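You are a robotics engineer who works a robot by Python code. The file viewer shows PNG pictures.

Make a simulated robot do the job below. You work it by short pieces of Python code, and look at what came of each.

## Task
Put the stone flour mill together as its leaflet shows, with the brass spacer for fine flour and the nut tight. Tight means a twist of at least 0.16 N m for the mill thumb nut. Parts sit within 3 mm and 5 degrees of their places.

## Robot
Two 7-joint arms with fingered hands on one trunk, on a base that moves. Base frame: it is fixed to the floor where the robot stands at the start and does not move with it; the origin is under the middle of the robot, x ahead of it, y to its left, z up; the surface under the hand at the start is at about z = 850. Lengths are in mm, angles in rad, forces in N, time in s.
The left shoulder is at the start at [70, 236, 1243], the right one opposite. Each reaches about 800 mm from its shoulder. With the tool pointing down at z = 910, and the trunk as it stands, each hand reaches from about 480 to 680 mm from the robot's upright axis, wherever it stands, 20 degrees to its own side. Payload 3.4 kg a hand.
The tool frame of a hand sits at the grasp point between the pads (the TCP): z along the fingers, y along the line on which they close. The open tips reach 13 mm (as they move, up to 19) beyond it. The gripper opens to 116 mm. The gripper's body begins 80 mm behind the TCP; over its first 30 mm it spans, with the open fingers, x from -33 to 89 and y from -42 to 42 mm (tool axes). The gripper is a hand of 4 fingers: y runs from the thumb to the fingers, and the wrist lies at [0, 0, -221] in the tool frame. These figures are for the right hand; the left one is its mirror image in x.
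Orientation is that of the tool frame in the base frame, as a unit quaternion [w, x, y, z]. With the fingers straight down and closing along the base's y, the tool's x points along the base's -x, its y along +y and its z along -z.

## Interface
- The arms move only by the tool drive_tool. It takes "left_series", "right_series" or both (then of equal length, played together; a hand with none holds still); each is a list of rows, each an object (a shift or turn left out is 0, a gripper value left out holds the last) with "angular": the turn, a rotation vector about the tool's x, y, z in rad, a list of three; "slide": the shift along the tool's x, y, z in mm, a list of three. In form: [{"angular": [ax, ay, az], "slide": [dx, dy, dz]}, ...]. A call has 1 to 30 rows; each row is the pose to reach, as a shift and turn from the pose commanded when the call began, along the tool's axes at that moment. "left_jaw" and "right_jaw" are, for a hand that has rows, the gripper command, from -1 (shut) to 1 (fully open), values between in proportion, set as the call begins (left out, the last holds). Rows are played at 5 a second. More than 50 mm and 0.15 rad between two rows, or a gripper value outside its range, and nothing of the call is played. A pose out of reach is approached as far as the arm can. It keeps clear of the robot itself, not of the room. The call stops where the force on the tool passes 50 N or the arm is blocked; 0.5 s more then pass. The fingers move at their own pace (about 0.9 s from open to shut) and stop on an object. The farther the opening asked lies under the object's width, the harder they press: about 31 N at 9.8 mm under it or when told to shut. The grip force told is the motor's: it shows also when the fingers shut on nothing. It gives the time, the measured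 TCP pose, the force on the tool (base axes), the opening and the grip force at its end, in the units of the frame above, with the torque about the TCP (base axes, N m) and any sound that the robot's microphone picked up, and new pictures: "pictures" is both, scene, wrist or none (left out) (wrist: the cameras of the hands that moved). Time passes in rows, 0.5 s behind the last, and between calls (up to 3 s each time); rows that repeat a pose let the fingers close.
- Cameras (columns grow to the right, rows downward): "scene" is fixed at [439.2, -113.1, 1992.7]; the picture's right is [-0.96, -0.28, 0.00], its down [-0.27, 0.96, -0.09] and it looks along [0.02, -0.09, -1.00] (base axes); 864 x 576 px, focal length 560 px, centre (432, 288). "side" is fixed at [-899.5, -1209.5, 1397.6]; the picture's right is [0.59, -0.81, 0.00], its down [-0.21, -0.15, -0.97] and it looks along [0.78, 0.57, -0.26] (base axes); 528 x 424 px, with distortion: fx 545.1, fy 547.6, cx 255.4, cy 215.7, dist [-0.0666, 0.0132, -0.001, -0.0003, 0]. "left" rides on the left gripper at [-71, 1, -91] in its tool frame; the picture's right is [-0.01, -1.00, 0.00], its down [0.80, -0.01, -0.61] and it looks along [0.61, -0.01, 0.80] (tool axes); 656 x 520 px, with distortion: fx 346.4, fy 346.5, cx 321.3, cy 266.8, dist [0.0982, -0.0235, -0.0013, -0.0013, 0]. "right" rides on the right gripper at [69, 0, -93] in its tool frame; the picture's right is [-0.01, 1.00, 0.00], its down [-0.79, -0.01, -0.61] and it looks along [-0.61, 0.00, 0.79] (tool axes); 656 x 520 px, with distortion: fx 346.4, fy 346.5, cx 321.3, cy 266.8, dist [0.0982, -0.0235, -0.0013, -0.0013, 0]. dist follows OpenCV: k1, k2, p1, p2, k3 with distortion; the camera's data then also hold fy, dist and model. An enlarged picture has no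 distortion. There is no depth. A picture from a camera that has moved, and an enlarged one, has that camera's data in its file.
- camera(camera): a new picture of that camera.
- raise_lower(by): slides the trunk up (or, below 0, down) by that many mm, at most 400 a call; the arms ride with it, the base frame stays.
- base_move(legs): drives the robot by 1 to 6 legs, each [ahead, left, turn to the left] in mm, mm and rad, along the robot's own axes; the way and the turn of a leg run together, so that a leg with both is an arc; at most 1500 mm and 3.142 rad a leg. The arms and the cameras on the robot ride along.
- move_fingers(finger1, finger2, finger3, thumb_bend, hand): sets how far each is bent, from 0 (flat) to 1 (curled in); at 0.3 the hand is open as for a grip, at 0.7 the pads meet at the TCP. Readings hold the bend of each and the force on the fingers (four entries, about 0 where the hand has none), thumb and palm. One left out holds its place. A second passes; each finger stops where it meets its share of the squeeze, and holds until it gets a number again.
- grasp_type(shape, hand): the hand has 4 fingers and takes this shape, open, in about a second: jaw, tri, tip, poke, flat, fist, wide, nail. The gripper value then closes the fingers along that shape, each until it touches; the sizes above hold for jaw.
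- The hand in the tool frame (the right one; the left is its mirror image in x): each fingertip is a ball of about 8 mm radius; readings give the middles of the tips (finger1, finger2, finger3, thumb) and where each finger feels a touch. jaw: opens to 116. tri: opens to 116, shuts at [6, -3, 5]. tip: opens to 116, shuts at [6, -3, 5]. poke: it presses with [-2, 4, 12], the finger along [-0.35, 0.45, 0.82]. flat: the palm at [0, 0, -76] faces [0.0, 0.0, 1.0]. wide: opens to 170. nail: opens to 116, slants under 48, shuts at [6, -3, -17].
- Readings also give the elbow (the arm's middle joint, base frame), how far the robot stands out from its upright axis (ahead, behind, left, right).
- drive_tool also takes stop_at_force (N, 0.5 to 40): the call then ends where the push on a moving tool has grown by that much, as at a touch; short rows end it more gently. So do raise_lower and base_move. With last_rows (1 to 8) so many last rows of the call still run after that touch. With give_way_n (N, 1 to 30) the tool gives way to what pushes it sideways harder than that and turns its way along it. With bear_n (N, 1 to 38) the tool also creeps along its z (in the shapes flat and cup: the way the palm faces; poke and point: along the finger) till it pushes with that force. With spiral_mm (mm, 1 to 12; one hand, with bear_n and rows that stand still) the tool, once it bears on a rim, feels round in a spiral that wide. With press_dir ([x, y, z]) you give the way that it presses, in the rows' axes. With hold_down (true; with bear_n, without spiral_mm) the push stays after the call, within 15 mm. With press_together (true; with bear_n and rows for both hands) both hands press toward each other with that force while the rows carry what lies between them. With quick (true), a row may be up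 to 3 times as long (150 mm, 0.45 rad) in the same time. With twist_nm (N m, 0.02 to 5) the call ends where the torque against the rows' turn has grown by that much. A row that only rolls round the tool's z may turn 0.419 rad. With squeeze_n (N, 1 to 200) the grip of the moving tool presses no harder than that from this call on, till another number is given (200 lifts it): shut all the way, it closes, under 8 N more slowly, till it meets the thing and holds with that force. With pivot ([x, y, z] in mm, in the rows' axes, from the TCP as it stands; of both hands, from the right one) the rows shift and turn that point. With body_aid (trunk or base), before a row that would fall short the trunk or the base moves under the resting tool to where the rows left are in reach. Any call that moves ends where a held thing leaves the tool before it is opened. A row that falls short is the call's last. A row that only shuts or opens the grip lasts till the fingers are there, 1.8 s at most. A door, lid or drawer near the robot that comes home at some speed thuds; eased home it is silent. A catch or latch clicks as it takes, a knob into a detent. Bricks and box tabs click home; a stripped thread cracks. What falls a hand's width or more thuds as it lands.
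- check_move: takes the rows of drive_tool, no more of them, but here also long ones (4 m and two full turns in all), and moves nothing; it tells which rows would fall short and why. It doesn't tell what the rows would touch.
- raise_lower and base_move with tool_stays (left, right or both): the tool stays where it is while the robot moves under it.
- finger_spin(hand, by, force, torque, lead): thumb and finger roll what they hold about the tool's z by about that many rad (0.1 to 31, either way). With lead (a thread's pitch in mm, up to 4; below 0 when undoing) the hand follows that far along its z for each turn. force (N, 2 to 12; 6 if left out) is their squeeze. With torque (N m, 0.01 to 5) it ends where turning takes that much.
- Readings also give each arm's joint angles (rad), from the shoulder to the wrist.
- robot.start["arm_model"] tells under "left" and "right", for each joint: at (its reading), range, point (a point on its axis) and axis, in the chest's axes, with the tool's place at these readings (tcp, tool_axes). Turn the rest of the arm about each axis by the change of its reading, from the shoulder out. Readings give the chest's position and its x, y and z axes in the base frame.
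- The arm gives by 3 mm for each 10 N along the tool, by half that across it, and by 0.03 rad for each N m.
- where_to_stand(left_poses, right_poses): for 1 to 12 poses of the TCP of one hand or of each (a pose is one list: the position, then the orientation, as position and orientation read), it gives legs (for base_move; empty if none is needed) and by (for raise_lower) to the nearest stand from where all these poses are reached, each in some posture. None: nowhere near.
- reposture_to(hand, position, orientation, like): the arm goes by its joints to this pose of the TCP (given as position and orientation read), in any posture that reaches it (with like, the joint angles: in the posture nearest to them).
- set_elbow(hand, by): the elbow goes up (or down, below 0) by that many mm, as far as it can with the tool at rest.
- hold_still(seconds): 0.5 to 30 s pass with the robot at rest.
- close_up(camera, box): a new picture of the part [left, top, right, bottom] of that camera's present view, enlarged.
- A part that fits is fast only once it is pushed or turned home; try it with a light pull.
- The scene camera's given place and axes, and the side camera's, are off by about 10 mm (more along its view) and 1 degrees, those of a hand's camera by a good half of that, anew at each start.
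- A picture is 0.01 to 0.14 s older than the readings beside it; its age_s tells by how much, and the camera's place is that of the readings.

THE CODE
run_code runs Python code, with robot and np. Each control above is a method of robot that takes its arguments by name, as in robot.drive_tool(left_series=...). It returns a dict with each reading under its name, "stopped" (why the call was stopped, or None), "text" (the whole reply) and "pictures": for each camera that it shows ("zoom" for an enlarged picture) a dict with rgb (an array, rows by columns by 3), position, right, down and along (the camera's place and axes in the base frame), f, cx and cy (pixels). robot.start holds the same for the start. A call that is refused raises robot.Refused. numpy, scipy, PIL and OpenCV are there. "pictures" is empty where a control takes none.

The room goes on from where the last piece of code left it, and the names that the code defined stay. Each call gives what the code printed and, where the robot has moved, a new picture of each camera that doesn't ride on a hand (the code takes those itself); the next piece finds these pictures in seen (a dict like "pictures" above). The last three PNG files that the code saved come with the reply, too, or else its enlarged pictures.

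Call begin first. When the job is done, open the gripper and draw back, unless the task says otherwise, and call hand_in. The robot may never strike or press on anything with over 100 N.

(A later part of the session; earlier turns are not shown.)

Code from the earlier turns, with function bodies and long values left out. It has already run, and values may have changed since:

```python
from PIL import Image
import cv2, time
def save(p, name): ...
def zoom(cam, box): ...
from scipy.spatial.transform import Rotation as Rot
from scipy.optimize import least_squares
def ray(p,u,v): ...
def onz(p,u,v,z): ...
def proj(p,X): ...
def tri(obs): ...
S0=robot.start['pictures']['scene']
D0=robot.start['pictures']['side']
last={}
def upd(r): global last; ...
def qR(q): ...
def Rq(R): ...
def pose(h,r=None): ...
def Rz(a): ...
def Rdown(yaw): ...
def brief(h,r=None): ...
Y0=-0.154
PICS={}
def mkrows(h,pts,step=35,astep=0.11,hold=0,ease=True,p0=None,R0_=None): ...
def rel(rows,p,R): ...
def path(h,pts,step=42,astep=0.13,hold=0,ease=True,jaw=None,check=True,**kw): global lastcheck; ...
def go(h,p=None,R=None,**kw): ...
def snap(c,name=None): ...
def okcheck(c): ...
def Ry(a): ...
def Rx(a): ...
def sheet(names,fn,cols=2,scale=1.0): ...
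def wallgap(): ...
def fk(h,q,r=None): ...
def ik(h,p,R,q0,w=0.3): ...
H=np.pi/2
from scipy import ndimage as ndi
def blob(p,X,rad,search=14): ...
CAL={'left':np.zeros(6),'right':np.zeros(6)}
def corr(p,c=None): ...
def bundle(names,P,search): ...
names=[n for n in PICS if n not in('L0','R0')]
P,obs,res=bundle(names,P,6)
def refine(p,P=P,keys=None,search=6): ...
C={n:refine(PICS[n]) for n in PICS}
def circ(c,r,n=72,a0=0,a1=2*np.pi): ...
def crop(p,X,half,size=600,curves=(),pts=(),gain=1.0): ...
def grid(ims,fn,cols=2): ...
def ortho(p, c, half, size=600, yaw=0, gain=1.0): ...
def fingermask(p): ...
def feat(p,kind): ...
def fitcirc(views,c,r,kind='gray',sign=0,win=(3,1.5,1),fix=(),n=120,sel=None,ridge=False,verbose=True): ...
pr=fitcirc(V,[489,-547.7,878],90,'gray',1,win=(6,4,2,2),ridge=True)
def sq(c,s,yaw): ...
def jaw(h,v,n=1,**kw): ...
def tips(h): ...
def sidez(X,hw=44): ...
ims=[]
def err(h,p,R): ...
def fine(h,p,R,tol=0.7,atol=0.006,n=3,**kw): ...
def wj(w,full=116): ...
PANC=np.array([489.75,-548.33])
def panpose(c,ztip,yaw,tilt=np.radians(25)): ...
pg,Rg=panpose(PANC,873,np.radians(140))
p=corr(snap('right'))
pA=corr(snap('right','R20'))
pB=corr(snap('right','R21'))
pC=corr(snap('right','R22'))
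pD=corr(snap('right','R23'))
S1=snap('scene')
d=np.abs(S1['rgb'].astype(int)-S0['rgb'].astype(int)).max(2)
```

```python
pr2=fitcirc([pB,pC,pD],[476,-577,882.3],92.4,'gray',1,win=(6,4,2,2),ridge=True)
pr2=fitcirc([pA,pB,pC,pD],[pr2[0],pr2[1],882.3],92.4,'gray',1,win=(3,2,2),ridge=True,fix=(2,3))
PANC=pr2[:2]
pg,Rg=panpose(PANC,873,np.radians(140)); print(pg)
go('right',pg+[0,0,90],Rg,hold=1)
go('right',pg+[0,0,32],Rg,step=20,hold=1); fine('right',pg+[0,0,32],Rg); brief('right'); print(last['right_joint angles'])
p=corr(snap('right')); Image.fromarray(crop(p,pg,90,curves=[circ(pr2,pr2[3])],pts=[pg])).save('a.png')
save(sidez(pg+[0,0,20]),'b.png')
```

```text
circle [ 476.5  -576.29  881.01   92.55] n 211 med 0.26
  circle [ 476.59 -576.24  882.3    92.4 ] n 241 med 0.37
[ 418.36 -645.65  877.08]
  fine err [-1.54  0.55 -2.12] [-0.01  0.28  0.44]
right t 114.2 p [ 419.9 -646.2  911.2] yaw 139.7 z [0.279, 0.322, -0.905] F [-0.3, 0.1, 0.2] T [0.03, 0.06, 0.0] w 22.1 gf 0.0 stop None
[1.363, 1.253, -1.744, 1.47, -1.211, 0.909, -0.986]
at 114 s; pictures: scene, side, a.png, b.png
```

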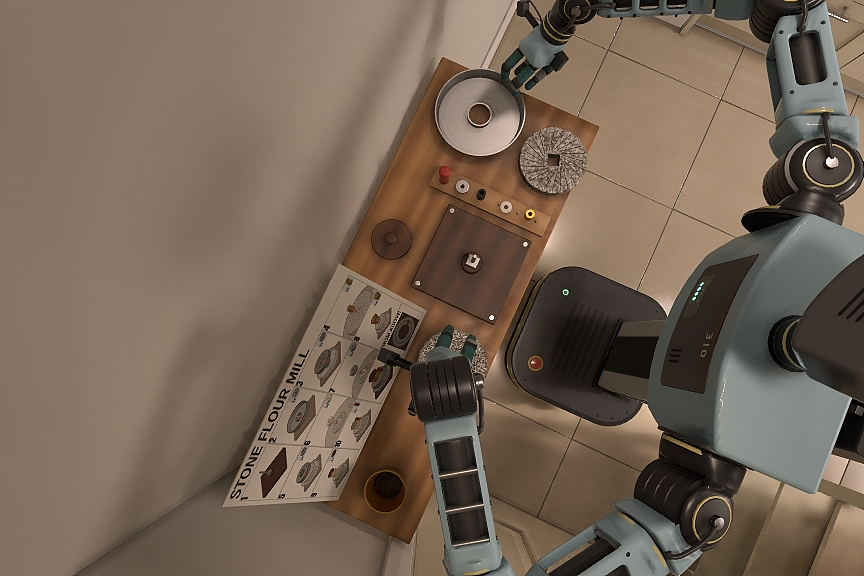

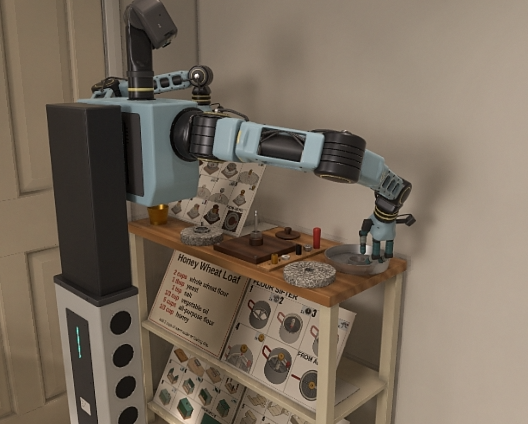

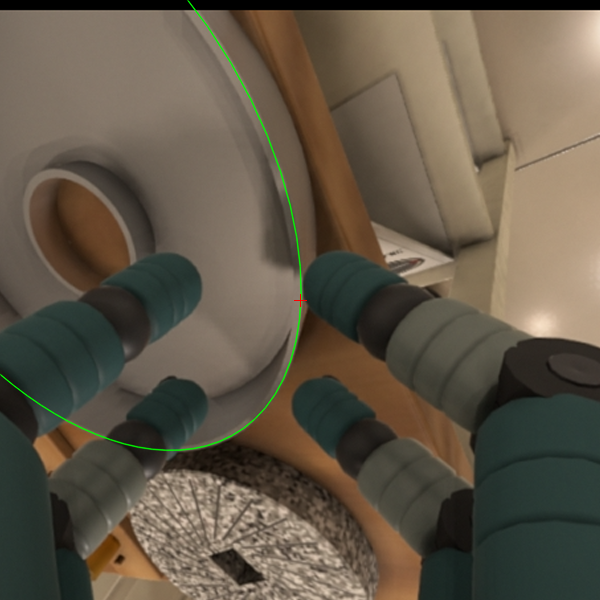

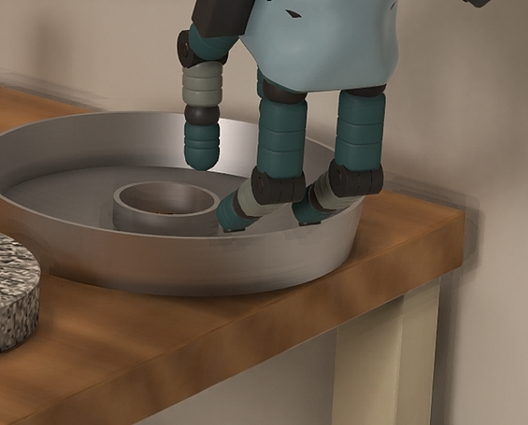

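```python
def still(s=0.5): return upd(robot.hold_still(seconds=s))
for i in range(2): still(); print('still',pose('right')[0],last['right_joint angles'],last['chest position'])
def shift(h,d,n=1,hold=1,**kw):
    p,R=pose(h); d=np.array(d,float)
    rows=[{'slide':(R.T@d*(i+1)/n).tolist()} for i in range(n)]; rows+=[rows[-1]]*hold
    return upd(robot.drive_tool(**{h+'_series':rows},**kw))
for d in ([0,0,0],[0,0,0],[0,0,2],[0,0,0],[0,0,-2],[0,0,0],[-1.5,0,0],[0,0,0],[0,0,0]):
    shift('right',d); print(d,pose('right')[0],last['right_joint angles'],last['chest position'])
```

```text
still [ 419.8 -646.1  911. ] [1.363, 1.253, -1.744, 1.471, -1.211, 0.909, -0.986] [-28.0, -201.3, 1251.7]
still [ 419.8 -646.1  911. ] [1.363, 1.253, -1.744, 1.471, -1.211, 0.909, -0.986] [-28.0, -201.3, 1251.7]
[0, 0, 0] [ 419.8 -646.1  911. ] [1.363, 1.253, -1.744, 1.471, -1.211, 0.909, -0.986] [-28.0, -201.3, 1251.7]
[0, 0, 0] [ 419.8 -646.1  911. ] [1.363, 1.253, -1.744, 1.471, -1.211, 0.909, -0.986] [-28.0, -201.3, 1251.7]
[0, 0, 2] [ 417.3 -646.4  910.2] [1.367, 1.257, -1.742, 1.475, -1.215, 0.915, -0.983] [-28.0, -201.3, 1251.7]
[0, 0, 0] [ 417.4 -646.4  910.3] [1.367, 1.257, -1.742, 1.475, -1.213, 0.915, -0.983] [-28.0, -201.3, 1251.7]
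[0, 0, -2] [ 417.9 -644.2  909.7] [1.363, 1.255, -1.742, 1.473, -1.211, 0.909, -0.986] [-28.0, -201.3, 1251.7]
[0, 0, 0] [ 417.8 -644.2  909.6] [1.361, 1.255, -1.742, 1.473, -1.213, 0.909, -0.986] [-28.0, -201.2, 1251.7]
[-1.5, 0, 0] [ 417.  -646.7  910.1] [1.361, 1.26, -1.742, 1.478, -1.213, 0.909, -0.986] [-28.0, -201.3, 1251.7]
[0, 0, 0] [ 416.9 -646.7  910. ] [1.361, 1.26, -1.742, 1.478, -1.213, 0.909, -0.986] [-27.9, -201.3, 1251.7]
[0, 0, 0] [ 416.9 -646.6  910. ] [1.361, 1.26, -1.742, 1.478, -1.213, 0.909, -0.986] [-28.0, -201.3, 1251.7]
at 120 s; pictures: scene, side
```

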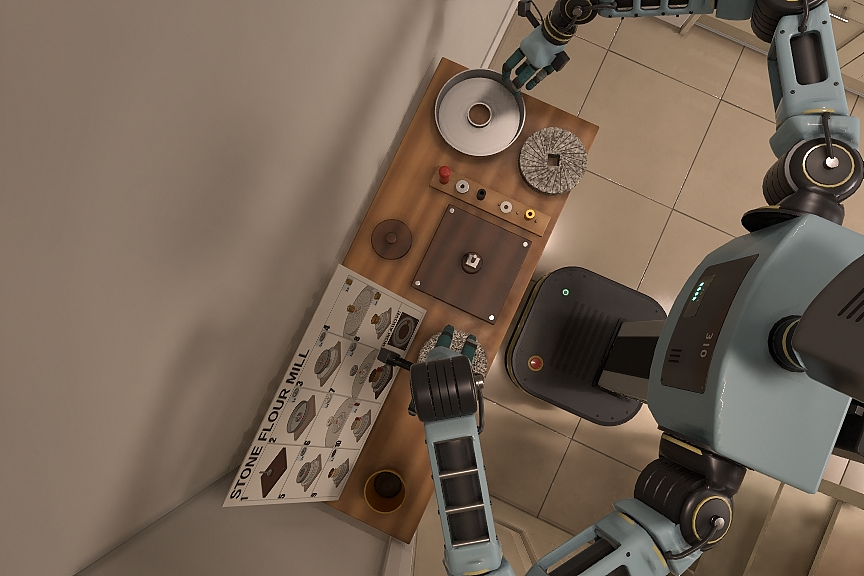

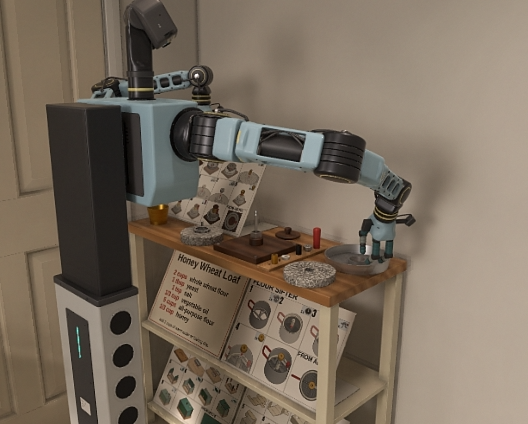

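```python
for h in('left','right'):
    A=[];B=[]
    for n,p in PICS.items():
        if p.get('hand')==h and 'tcp' in p:
            t,R=p['tcp']; A.append(R.T@(p['position']-t)); B.append(R.T@np.array([p['right'],p['down'],p['along']]).T)
    A=np.array(A); mR=Rot.from_matrix(np.array(B)).mean()
    print(h,A.mean(0),A.std(0),np.degrees((mR.inv()*Rot.from_matrix(np.array(B))).as_rotvec().std(0)))
    globals()['MNT_'+h]=(A.mean(0),mR.as_matrix())
# pose corrections found from the screws
D=[]
for n in names:
    a=corr(PICS[n]); b=C[n]; D.append(b['position']-a['position'])
print(np.array(D).std(0))
for i in range(4):
    shift('right',[0,0,2*(-1)**i]); p=snap('right'); t,R=pose('right'); pf,Rf,_=fk('right',last['right_joint angles'])
    print(t,p['position']-R@MNT_right[0],pf, onz(corr(p),300,200,882))
```

```text
left [-70.4    0.31 -93.06] [1.03 0.79 0.25] [0.1  0.06 0.1 ]
right [ 69.     0.48 -93.39] [1.01 1.11 0.87] [0.06 0.08 0.07]
[0.3  0.3  0.44]
[ 417.2 -646.5  912.2] [ 416.09 -645.51  910.95] [ 415.42 -644.08  912.73] [ 437.27 -629.07  882.  ]
[ 417.2 -646.1  911.1] [ 417.19 -646.41  911.55] [ 416.63 -643.21  912.  ] [ 438.45 -629.    882.  ]
[ 417.8 -646.6  912.2] [ 416.29 -645.41  912.65] [ 415.58 -643.96  913.42] [ 437.25 -626.99  882.  ]
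[ 417.3 -646.5  910.4] [ 415.79 -645.91  910.45] [ 416.46 -643.62  912.39] [ 437.06 -629.51  882.  ]
at 122 s; pictures: scene, side
```

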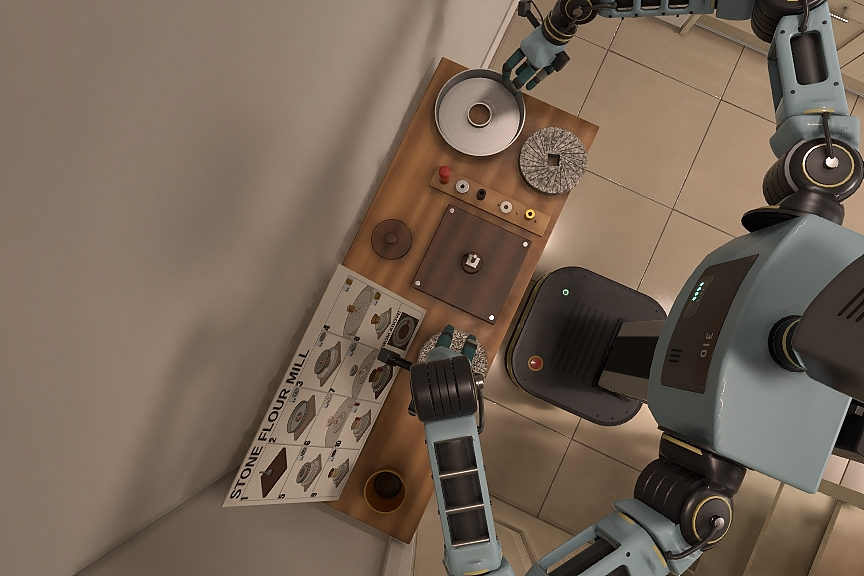

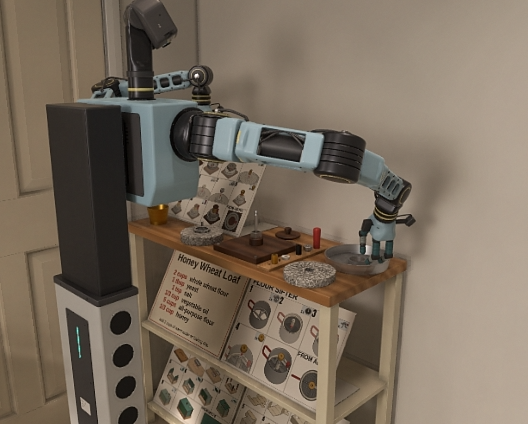

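```python
def est(h,p=None):
    p=p or snap(h); t,R=pose(h); m,mR=globals()['MNT_'+h]
    Rc=np.array([p['right'],p['down'],p['along']]).T@mR.T
    Rm=Rot.from_matrix(np.array([R,Rc])).mean().as_matrix()
    return 0.35*t+0.65*(p['position']-Rm@m),Rm
def to(h,p,R=None,n=None,hold=1,step=8,**kw):
    t,Rc=est(h); d=np.array(p,float)-t
    rv=np.zeros(3) if R is None else Rot.from_matrix(Rc.T@R).as_rotvec()
    n=n or max(1,int(np.ceil(max(np.linalg.norm(d)/step,np.linalg.norm(rv)/0.06))))
    rows=[{'slide':(Rc.T@d*(i+1)/n).tolist(),'angular':(rv*(i+1)/n).tolist()} for i in range(n)]; rows+=[rows[-1]]*hold
    return upd(robot.drive_tool(**{h+'_series':rows},**kw))
def touch(h): 
    print('   ff',last[h+'_finger forces'],'tips',last[h+'_fingertips'])
    for k in last:
        if ('touch' in k or 'sound' in k or 'feel' in k) : print('   ',k,last[k])
to('right',pg,Rg,step=5,stop_at_force=5); brief('right'); touch('right')
if not last['stopped']:
    jaw('right',-1,3); brief('right'); touch('right')
p=corr(snap('right')); Image.fromarray(crop(p,pg,90,curves=[circ(pr2,pr2[3])],pts=[pg])).save('a.png')
save(sidez(pg+[30,40,20]),'b.png')
```

```text
right t 124.2 p [ 418.4 -644.   876.9] yaw 140.1 z [0.272, 0.327, -0.905] F [-0.1, -0.2, -0.9] T [0.0, -0.02, 0.0] w 22.1 gf 0.0 stop None
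   ff [0.1, 0.0, 0.0, 0.0, 0.0, 0.0] tips [[18.7, 20.1, 5.4], [-18.9, 19.9, 5.4], [-18.8, -19.9, 4.6], [19.0, -18.8, 4.9]]
right t 126.5 p [ 418.3 -645.3  875.2] yaw 140.1 z [0.269, 0.324, -0.907] F [-0.7, 0.6, -0.9] T [-0.12, 0.08, -0.01] w 0.0 gf 30.8 stop None
   ff [30.7, 27.8, 27.2, 0.0, 29.9, 0.1] tips [[19.0, 7.2, 3.5], [-19.1, 6.2, 4.2], [-19.7, -5.5, 4.0], [17.6, -5.4, 3.7]]
    right_touch [[17.0, 2.9, 4.6], [-18.0, 2.0, 4.7], [-19.2, -0.9, 3.1], [18.6, -1.1, 2.5]]
at 127 s; pictures: scene, side, a.png, b.png
```

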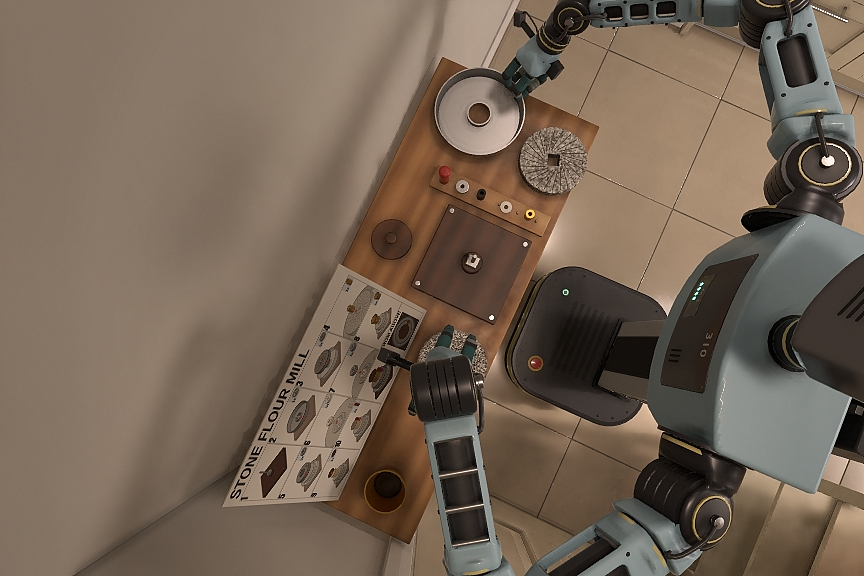

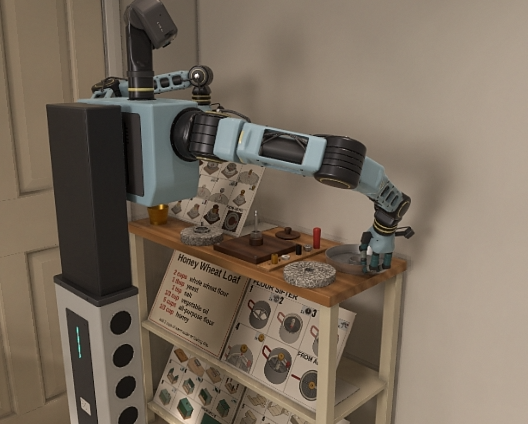

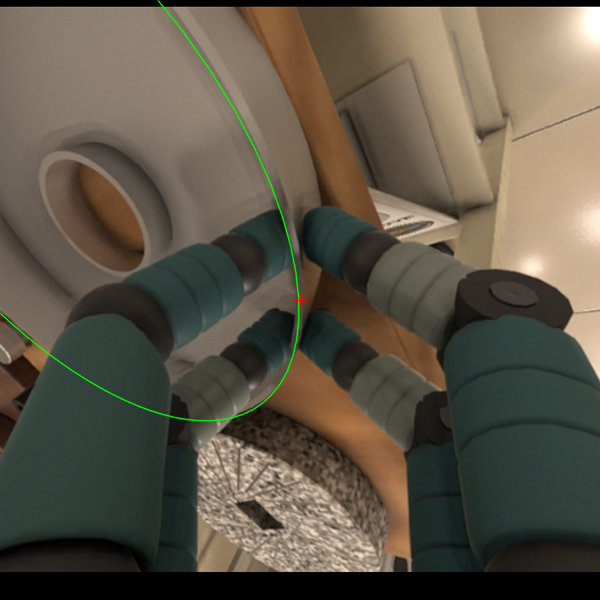

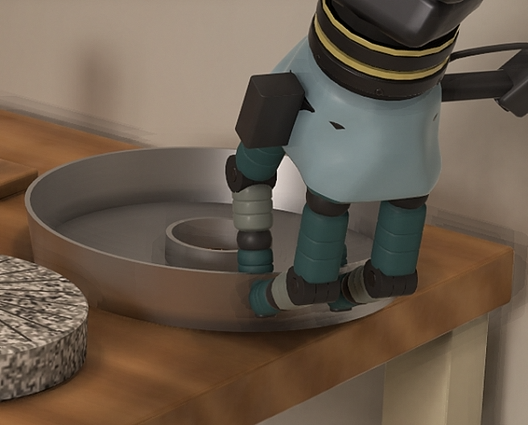

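```python
shift('right',[0,0,50],n=8,hold=3); brief('right'); touch('right')
def circ3(c,R,r,z=0,n=72):
    a=np.linspace(0,2*np.pi,n); return np.array(c)+np.c_[r*np.cos(a),r*np.sin(a),np.full(n,z)]@R.T
def fitbody(views,c,rv,rings,win=(4,2,1.5),n=120,prior=None,verbose=True):
    # rings: (r,z,kind,sign,ridge); pose = centre + tilt (rx,ry)
    x=np.r_[c,rv[:2]].astype(float); a=np.linspace(0,2*np.pi,n,endpoint=False); N=np.c_[np.cos(a),np.sin(a),0*a]
    Ms=[fingermask(p) for p in views]
    for w in win:
        R=Rot.from_rotvec([x[3],x[4],0]).as_matrix(); data=[]
        for p,m in zip(views,Ms):
            for (r,z,kind,sign,ridge) in rings:
                F=cv2.GaussianBlur(feat(p,kind),(0,0),0.7); t=np.linspace(-w,w,31)
                X=x[:3]+(N[:,None,:]*(r+t)[None,:,None]+[0,0,z])@R.T
                uv=proj(p,X.reshape(-1,3)).reshape(n,31,2); h,wd=F.shape
                ok=(uv[...,0].min(1)>2)&(uv[...,1].min(1)>2)&(uv[...,0].max(1)<wd-3)&(uv[...,1].max(1)<h-3)
                ok&=((X[:,15]-p['position'])@p['along'])/np.linalg.norm(X[:,15]-p['position'],axis=1)>0.55
                V=ndi.map_coordinates(F,[uv[...,1],uv[...,0]],order=3,mode='nearest'); Mk=ndi.map_coordinates(m.astype(float),[uv[...,1],uv[...,0]],order=0).max(1)
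                G=V*sign if ridge else np.gradient(V,axis=1)*(sign or 1)
                if not sign: G=np.abs(G)
                j=G.argmax(1); ok&=(Mk==0)&(j>0)&(j<30)
                if ok.sum():
                    rs=[ray(p,*uv[i,j[i]]) for i in np.nonzero(ok)[0]]; data.append((rs[0][0],np.array([d for o,d in rs]),r,z))
        def f(y):
            R=Rot.from_rotvec([y[3],y[4],0]).as_matrix(); out=[]
            for o,D,r,z in data:
                ol=R.T@(o-y[:3]); Dl=D@R
                out.append(np.linalg.norm((ol+Dl*((z-ol[2])/Dl[:,2])[:,None])[:,:2],axis=1)-r)
            if prior is not None: out.append(prior(y))
            return np.concatenate(out)
        s=least_squares(f,x,loss='cauchy',f_scale=0.4,x_scale=[1,1,1,.01,.01]); x=s.x
    if verbose: print('  body',x[:3],'tilt',np.degrees(x[3:]),'n',len(s.fun),'med',round(float(np.median(np.abs(s.fun))),2))
    return x[:3],Rot.from_rotvec([x[3],x[4],0]).as_matrix()
p=corr(snap('right','P1')); save(p,'a.png')
save(sidez(pg+[30,40,50],50),'b.png')
```

```text
right t 128.8 p [ 419.4 -646.3  927.7] yaw 139.9 z [0.271, 0.329, -0.904] F [0.8, 0.4, -2.3] T [-0.2, 0.12, 0.01] w 0.0 gf 30.8 stop None
   ff [31.7, 28.3, 28.7, 0.1, 30.4, 0.0] tips [[19.0, 7.2, 3.5], [-19.1, 6.2, 4.2], [-19.7, -5.5, 4.0], [17.6, -5.4, 3.7]]
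    right_touch [[17.8, 2.9, 4.6], [-18.8, 2.1, 4.6], [-18.1, -1.0, 2.9], [18.7, -1.4, 3.3]]
at 129 s; pictures: scene, side, a.png, b.png
```

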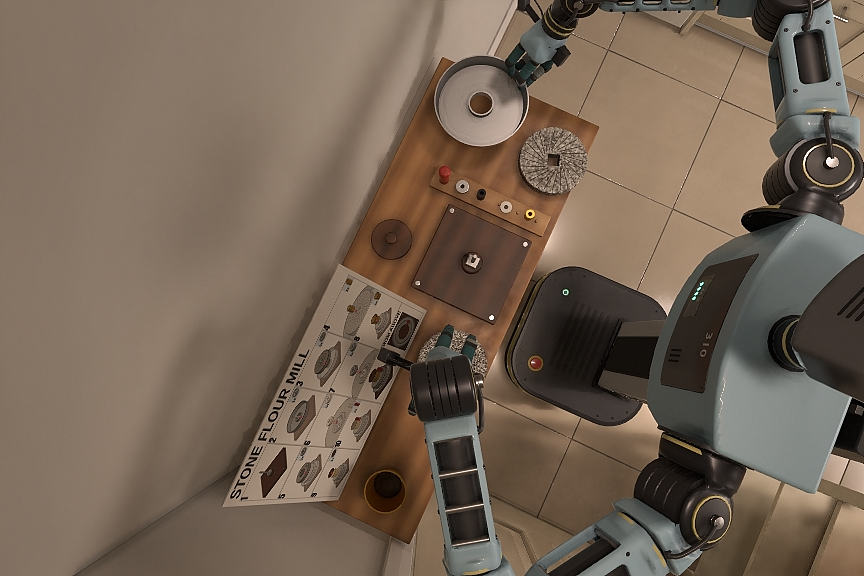

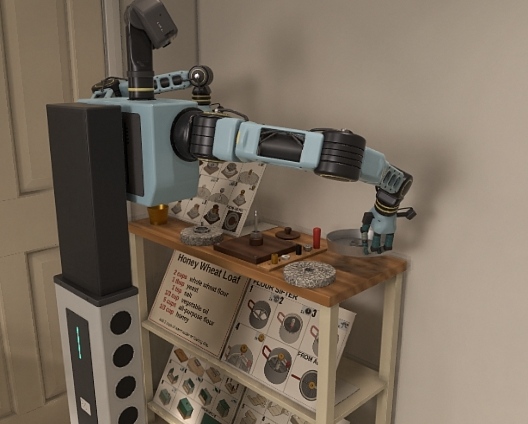

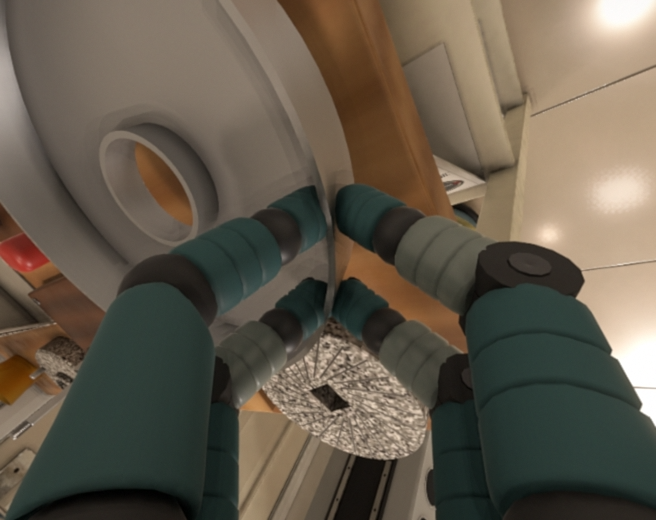

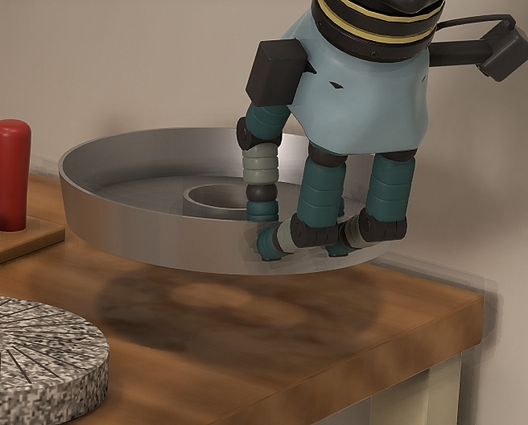

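```python
CAL['scene']=np.zeros(6);CAL['side']=np.zeros(6)
S0['hand']='scene';D0['hand']='side'
def zat(cam,X,half):
    # enlarged picture around world point X, +-half mm
    base={'scene':S0,'side':D0}.get(cam) or snap(cam)
    b=corr(base); uv=proj(b,X)[0]; d=np.dot(np.array(X)-b['position'],b['along']); h,w=base['rgb'].shape[:2]
    hv=max(half*b['f']/d,h/12.0+0.5); hu=hv*w/h
    u=np.clip(uv[0],min(hu,w/2),max(w-hu,w/2)); v=np.clip(uv[1],min(hv,h/2),max(h-hv,h/2))
    z=zoom(cam,[max(0,u-hu),max(0,v-hv),min(w,u+hu),min(h,v+hv)]); z['hand']=cam
    return z
za=zat('scene',[400,-290,880],120); zb=zat('scene',[400,-130,880],120); zc=zat('side',[400,-300,910],110)
save(za,'a.png');save(zb,'b.png');Image.fromarray(cv2.resize(zc['rgb'],None,fx=2,fy=2,interpolation=cv2.INTER_CUBIC)).save('c.png')
for k in P: print(k,proj(za,P[k]),proj(zb,P[k]),proj(zc,P[k])*2)
```

```text
sNR [[651.34 250.64]] [[ 749.73 -114.29]] [[443.53 670.44]]
sNL [[480.85 607.14]] [[582.06 236.32]] [[  9.5  523.38]]
sFR [[296.67  79.74]] [[ 400.92 -282.37]] [[891.34 528.87]]
sFL [[122.57 430.11]] [[229.69  62.22]] [[457.87 396.61]]
wash [[561.3  68.3]] [[ 661.18 -293.62]] [[789.06 674.76]]
nut [[349.96 -36.8 ]] [[ 453.33 -396.98]] [[1049.76  558.99]]
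at 129 s; pictures: a.png, b.png, c.png
```

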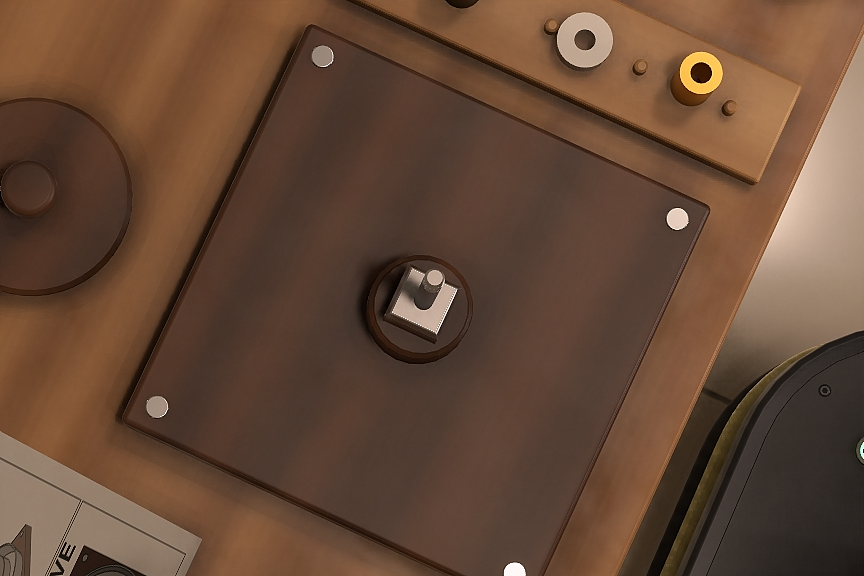

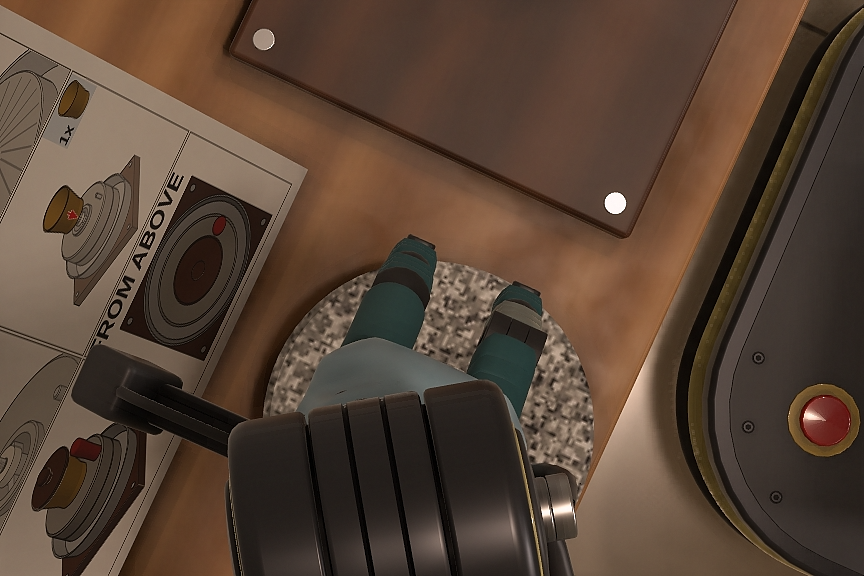

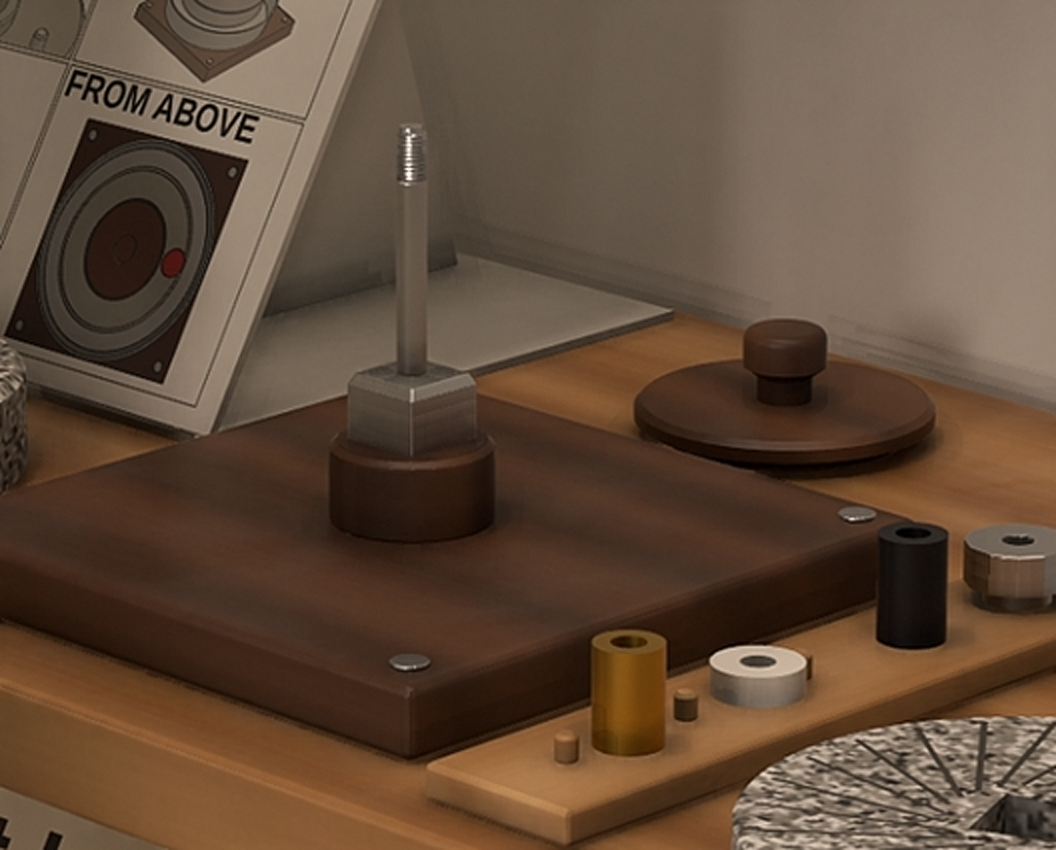

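```python
SP=np.array([413.0,-265.8,979.1]); BR=np.array([324.14,-391.41,887.46]); BK=np.array([430.1,-407.74,890.26])
def calfix(cam,obs):
    def f(x): return np.r_[np.concatenate([(proj(corr(p,x),X)[0]-uv)*np.dot(X-p['position'],p['along'])/p['f']/0.3 for p,X,uv in obs]),x[:3]/10,x[3:]/0.02]
    s=least_squares(f,np.zeros(6),x_scale='jac'); CAL[cam]=s.x; print(cam,s.x[:3],np.degrees(s.x[3:]),(s.fun[:-6]*0.3).reshape(-1,2).T)
calfix('scene',[(za,P['sNR'],(677.5,218.5)),(za,P['sFR'],(322.5,56)),(za,P['sFL'],(157,407)),(za,P['wash'],(585,40.5)),(za,BR,(701,72.5)),(za,SP,(434.5,277)),(zb,P['sFL'],(263.5,39.5)),(zb,P['sNL'],(615,203)),(S0,np.array([489.75,-548.33,868]),(469,125)),(seen['scene'],np.array([304.2,-516.3,875]),(554,160))])
h2=lambda u,v:((u+.5)/2-.5,(v+.5)/2-.5)
calfix('side',[(zc,P['sNR'],h2(409.5,661)),(zc,P['sFR'],h2(857,513.5)),(zc,P['wash'],h2(758.5,661)),(zc,P['nut'],h2(1018,541)),(zc,BR,h2(629,640)),(zc,BK,h2(913,532)),(zc,SP,h2(412,126))])
RINGS=[(92.4,30.3,'gray',1,True),(24.15,15.9,'gray',1,True)]
t,R=est('right'); u=Rdown(np.radians(140))[:,1]; ax=np.cross(u,[0,0,1.]); 
rv=np.radians(5)*np.cross([0,0,1.],u); c0=np.r_[PANC,852]; piv=pg+Rg[:,2]*4.5
c0=piv+Rot.from_rotvec(rv).apply(c0-piv)+(t-pg)
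vs=[corr(zat('scene',c0,120)),corr(PICS['P1']),corr(zat('side',c0,100))]
c,Rp=fitbody(vs[:2],c0,rv,RINGS,win=(6,4,2,2))
grid([crop(v,c+[0,0,15],110,curves=[circ3(c,Rp,92.4,30.3),circ3(c,Rp,24.15,15.9),circ3(c,Rp,88,0)]) for v in vs],'a.png')
```

```text
scene [ -0.7    5.59 -11.71] [-0.24 -0.68  1.2 ] [[ 0.03 -0.14  0.07 -0.23 -0.1  -0.29  0.09  0.51  1.51 -1.45]
 [-0.09  0.3   0.1  -0.44  0.33 -0.31  0.09  0.73 -0.66 -0.03]]
side [-11.52   9.42  16.17] [0.19 0.77 0.57] [[ 0.13  0.04  0.03  0.05 -0.3   0.08 -0.04]
 [-0.55 -0.07 -0.38  0.04  0.75 -0.01  0.23]]
  body [ 476.61 -574.39  907.92] tilt [0.48 0.4 ] n 290 med 0.39
at 129 s; pictures: a.png
```

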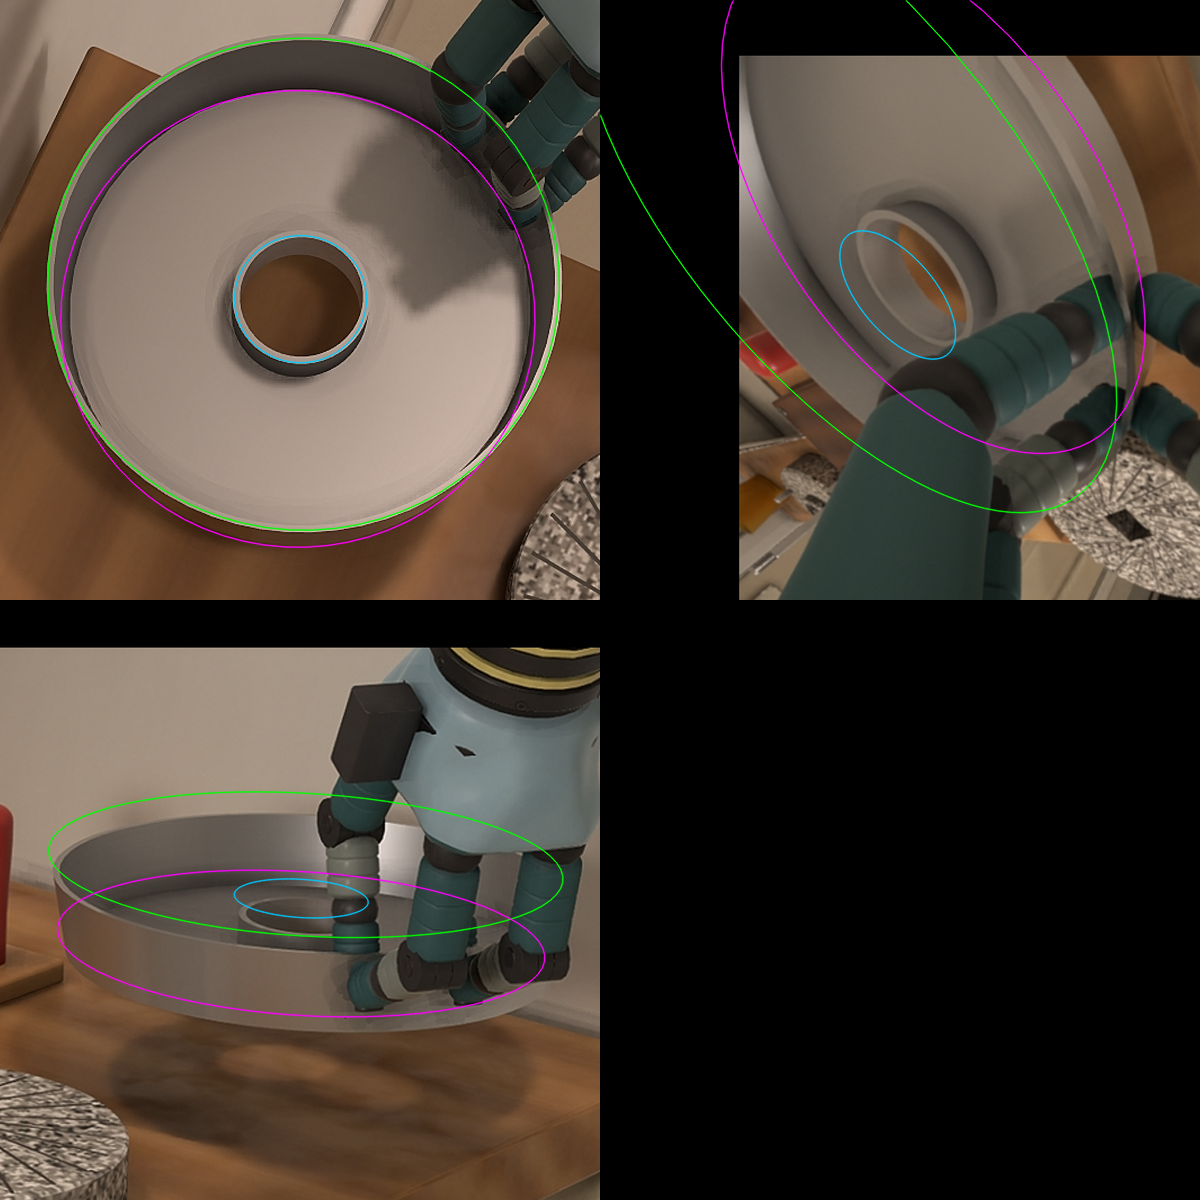

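```python
c,Rp=fitbody(vs,[476.6,-576,901.5],[0,0],RINGS,win=(3,2,2))
grid([crop(v,c+[0,0,15],110,size=450,curves=[circ3(c,Rp,92.4,30.3),circ3(c,Rp,24.15,15.9),circ3(c,Rp,88,0)]) for v in vs],'a.png',3)
t,R=est('right'); HC=R.T@(c-t); HR=R.T@Rp; print('in hand',HC)
def handfor(cw,Rw): 
    Rt=Rw@HR.T; return np.array(cw)-Rt@HC,Rt
yawp=np.radians(30)
t1,R1=handfor([c[0],c[1],1005],np.eye(3))
t2,R2=handfor([SP[0],SP[1],1005],Rz(yawp)); print(t1,t2)
go('right',t1,R1,step=25); brief('right')
go('right',t2,R2,step=28,hold=2); brief('right'); touch('right')
```

```text
body [ 477.23 -577.67  901.35] tilt [-0.09  0.75] n 444 med 0.44
in hand [  1.23 -69.66  61.93]
[ 418.68 -645.56 1030.52] [ 396.24 -353.87 1030.52]
right t 131.2 p [ 418.5 -644.5 1028.7] yaw 140.4 z [0.288, 0.325, -0.901] F [-0.4, 0.1, -2.2] T [-0.15, 0.15, 0.01] w 0.0 gf 30.8 stop None
right t 135.8 p [ 395.3 -354.1 1031.5] yaw 170.4 z [0.071, 0.432, -0.899] F [0.1, 0.3, -1.1] T [-0.2, 0.07, -0.04] w 0.0 gf 30.2 stop None
   ff [33.0, 29.1, 31.2, 0.1, 31.2, 0.1] tips [[19.0, 7.2, 3.5], [-19.6, 6.2, 3.0], [-19.7, -5.5, 4.0], [18.5, -5.2, 4.5]]
    right_touch [[17.1, 3.6, 5.1], [-17.5, 2.0, 5.0], [-19.1, -2.1, 2.3], [20.4, -1.0, 3.0]]
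at 136 s; pictures: scene, side, a.png
```

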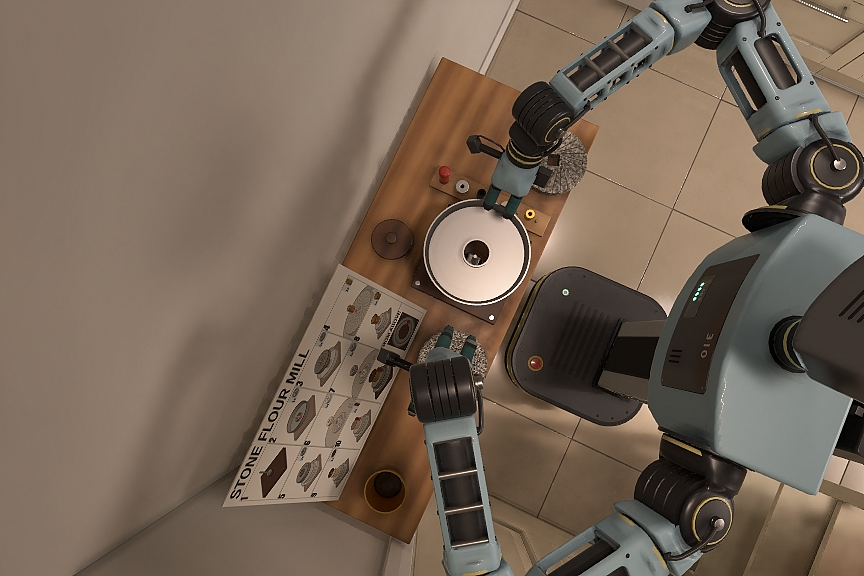

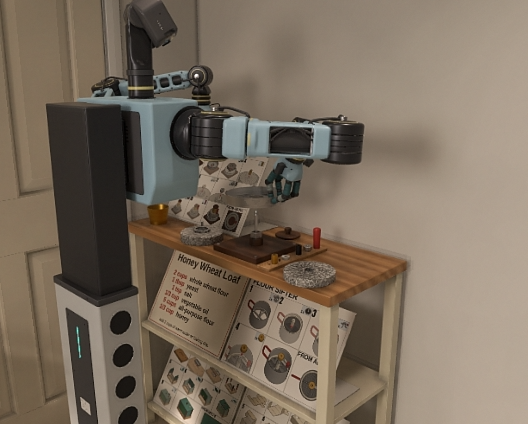

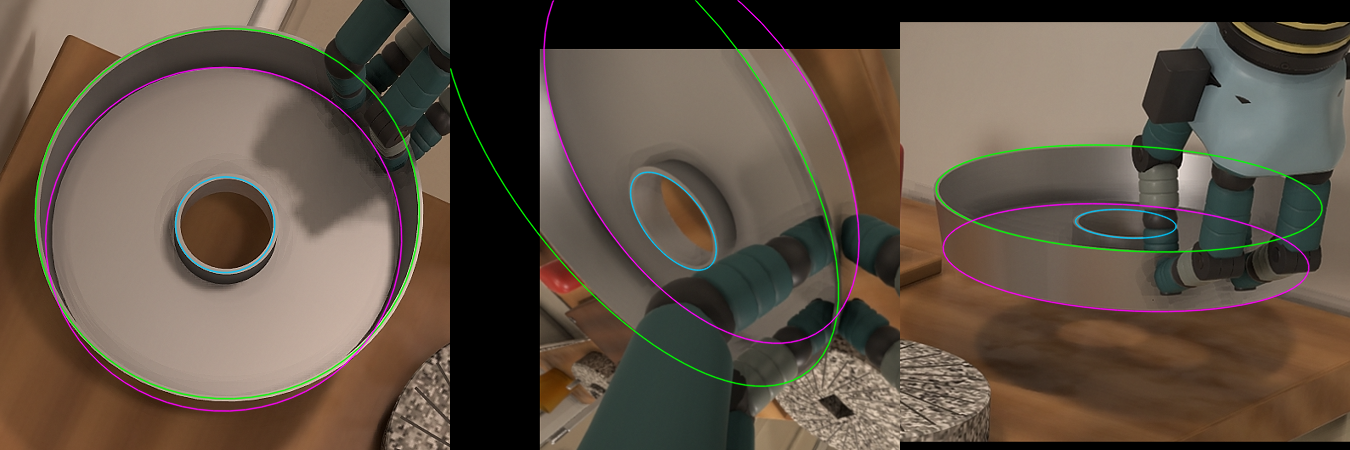

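```python
def panfit(fn='a.png'):
    t,R=est('right'); c0=t+R@HC; R0_=R@HR; n=R0_[:,2]; rv=np.cross([0,0,1.],n)
    vs=[corr(zat('scene',c0,120)),corr(snap('right')),corr(zat('side',c0,100))]
    c,Rp=fitbody(vs,c0,rv,RINGS,win=(4,3,2,2))
    grid([crop(v,c+[0,0,15],110,size=450,curves=[circ3(c,Rp,92.4,30.3),circ3(c,Rp,24.15,15.9),circ3(c,Rp,88,0)]) for v in vs],fn,3)
    print('  pred',c0); return c,Rp,t,R
def correct(h,c,Rp,cw,t,R,step=8,hold=1,Rw=None,**kw):
    # move the hand so that the held body (c,Rp) comes upright to cw
    dR=Rot.from_rotvec(np.cross(Rp[:,2],[0,0,1.])).as_matrix() if Rw is None else Rw@Rp.T
    tn=np.array(cw)+dR@(t-c); d=tn-t; rv=Rot.from_matrix(R.T@dR@R).as_rotvec()
    n=max(1,int(np.ceil(max(np.linalg.norm(d)/step,np.linalg.norm(rv)/0.06))))
    rows=[{'slide':(R.T@d*(i+1)/n).tolist(),'angular':(rv*(i+1)/n).tolist()} for i in range(n)]; rows+=[rows[-1]]*hold
    return upd(robot.drive_tool(**{h+'_series':rows},**kw))
c,Rp,t,R=panfit()
if np.linalg.norm(c[:2]-SP[:2])<8:
    correct('right',c,Rp,[SP[0],SP[1],925],t,R,step=6,stop_at_force=4); brief('right')
    c,Rp,t,R=panfit('b.png')
```

```text
body [ 413.27 -265.57 1006.  ] tilt [-0.64  0.58] n 525 med 0.52
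  pred [ 411.39 -265.12 1007.08]
right t 139.5 p [ 394.9 -354.6  950.6] yaw 170.5 z [0.078, 0.441, -0.894] F [0.3, -0.7, -2.0] T [-0.21, 0.09, 0.01] w 0.0 gf 31.2 stop None
  body [ 412.53 -266.05  926.12] tilt [-0.49 -0.01] n 501 med 0.42
  pred [ 410.13 -265.26  926.13]
at 140 s; pictures: scene, side, a.png, b.png
```

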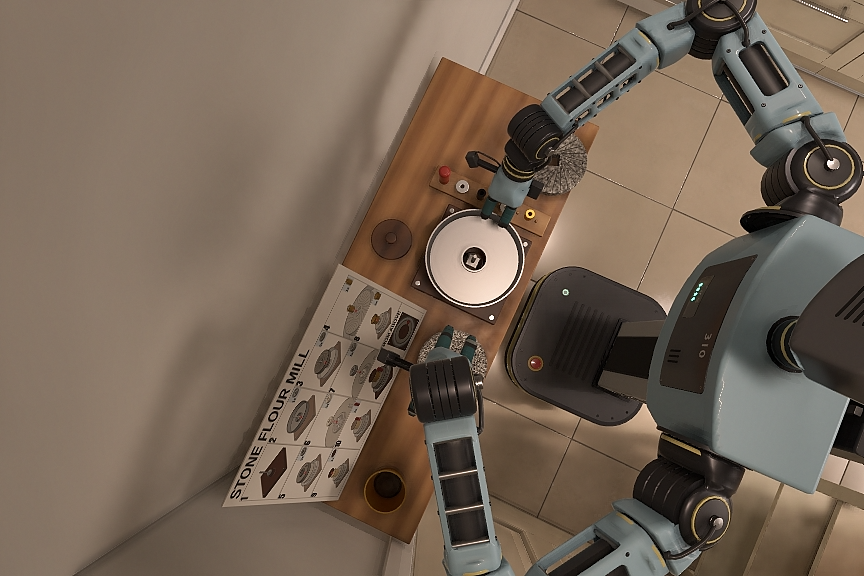

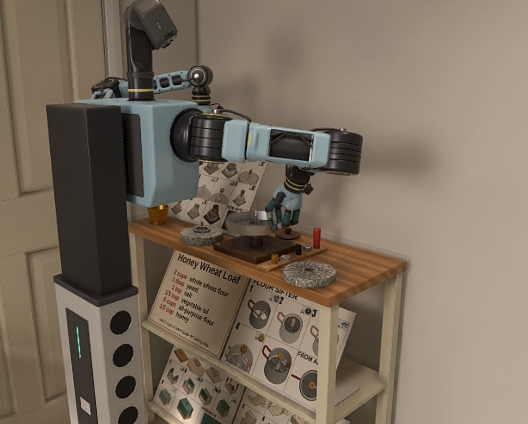

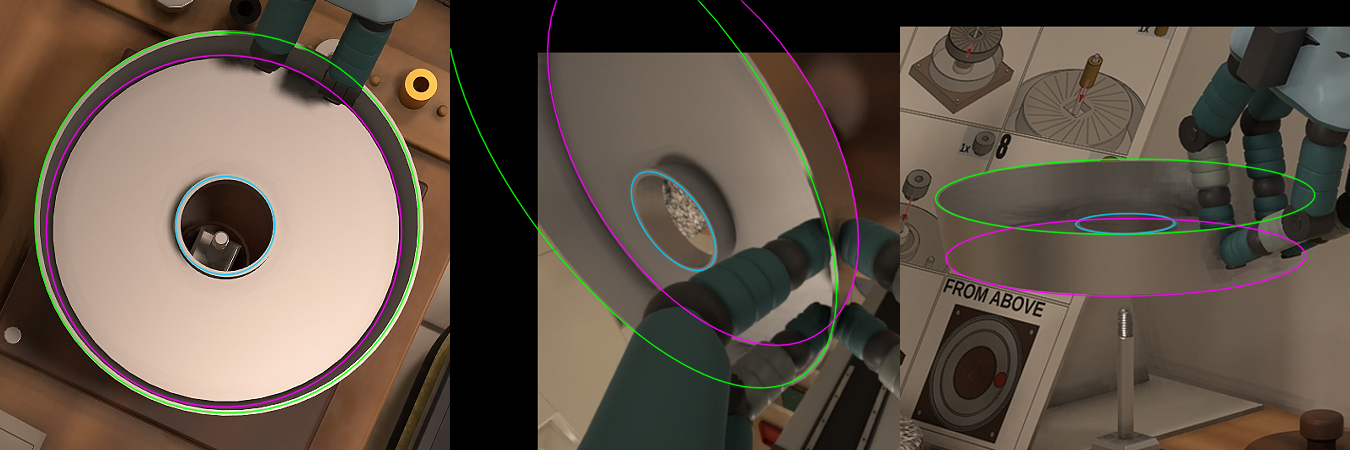

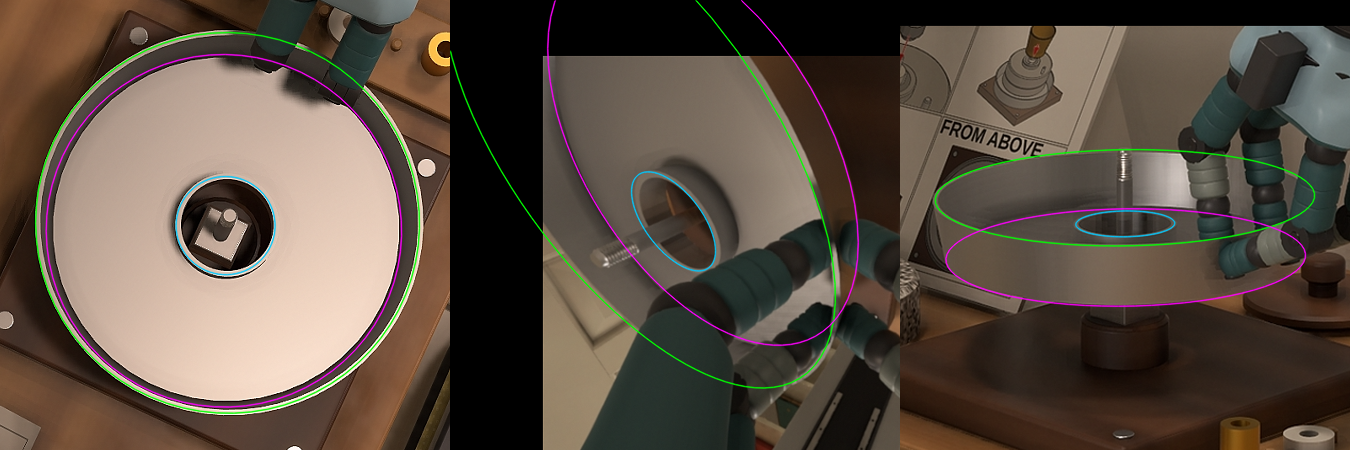

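```python
AX=np.array([412.95,-265.65])
correct('right',c,Rp,[*AX,900],t,R,step=5,stop_at_force=4); brief('right')
c,Rp,t,R=panfit('a.png')
correct('right',c,Rp,[*AX,882],t,R,step=2.5,stop_at_force=4); brief('right')
c,Rp,t,R=panfit('b.png')
```

```text
right t 141.1 p [ 395.7 -353.6  923.4] yaw 170.1 z [0.086, 0.442, -0.893] F [0.0, 0.1, -1.8] T [-0.23, 0.05, 0.01] w 0.0 gf 31.3 stop None
  body [ 414.18 -265.98  900.22] tilt [-0.24 -0.1 ] n 489 med 0.44
  pred [ 411.86 -264.85  899.35]
right t 143.1 p [ 394.4 -352.8  904.8] yaw 170.5 z [0.08, 0.448, -0.89] F [1.8, -0.2, -0.5] T [-0.17, -0.02, -0.1] w 0.0 gf 31.4 stop None
  body [ 413.2  -264.69  882.52] tilt [ 0.95 -0.2 ] n 503 med 0.42
  pred [ 410.27 -263.81  881.86]
at 143 s; pictures: scene, side, a.png, b.png
```

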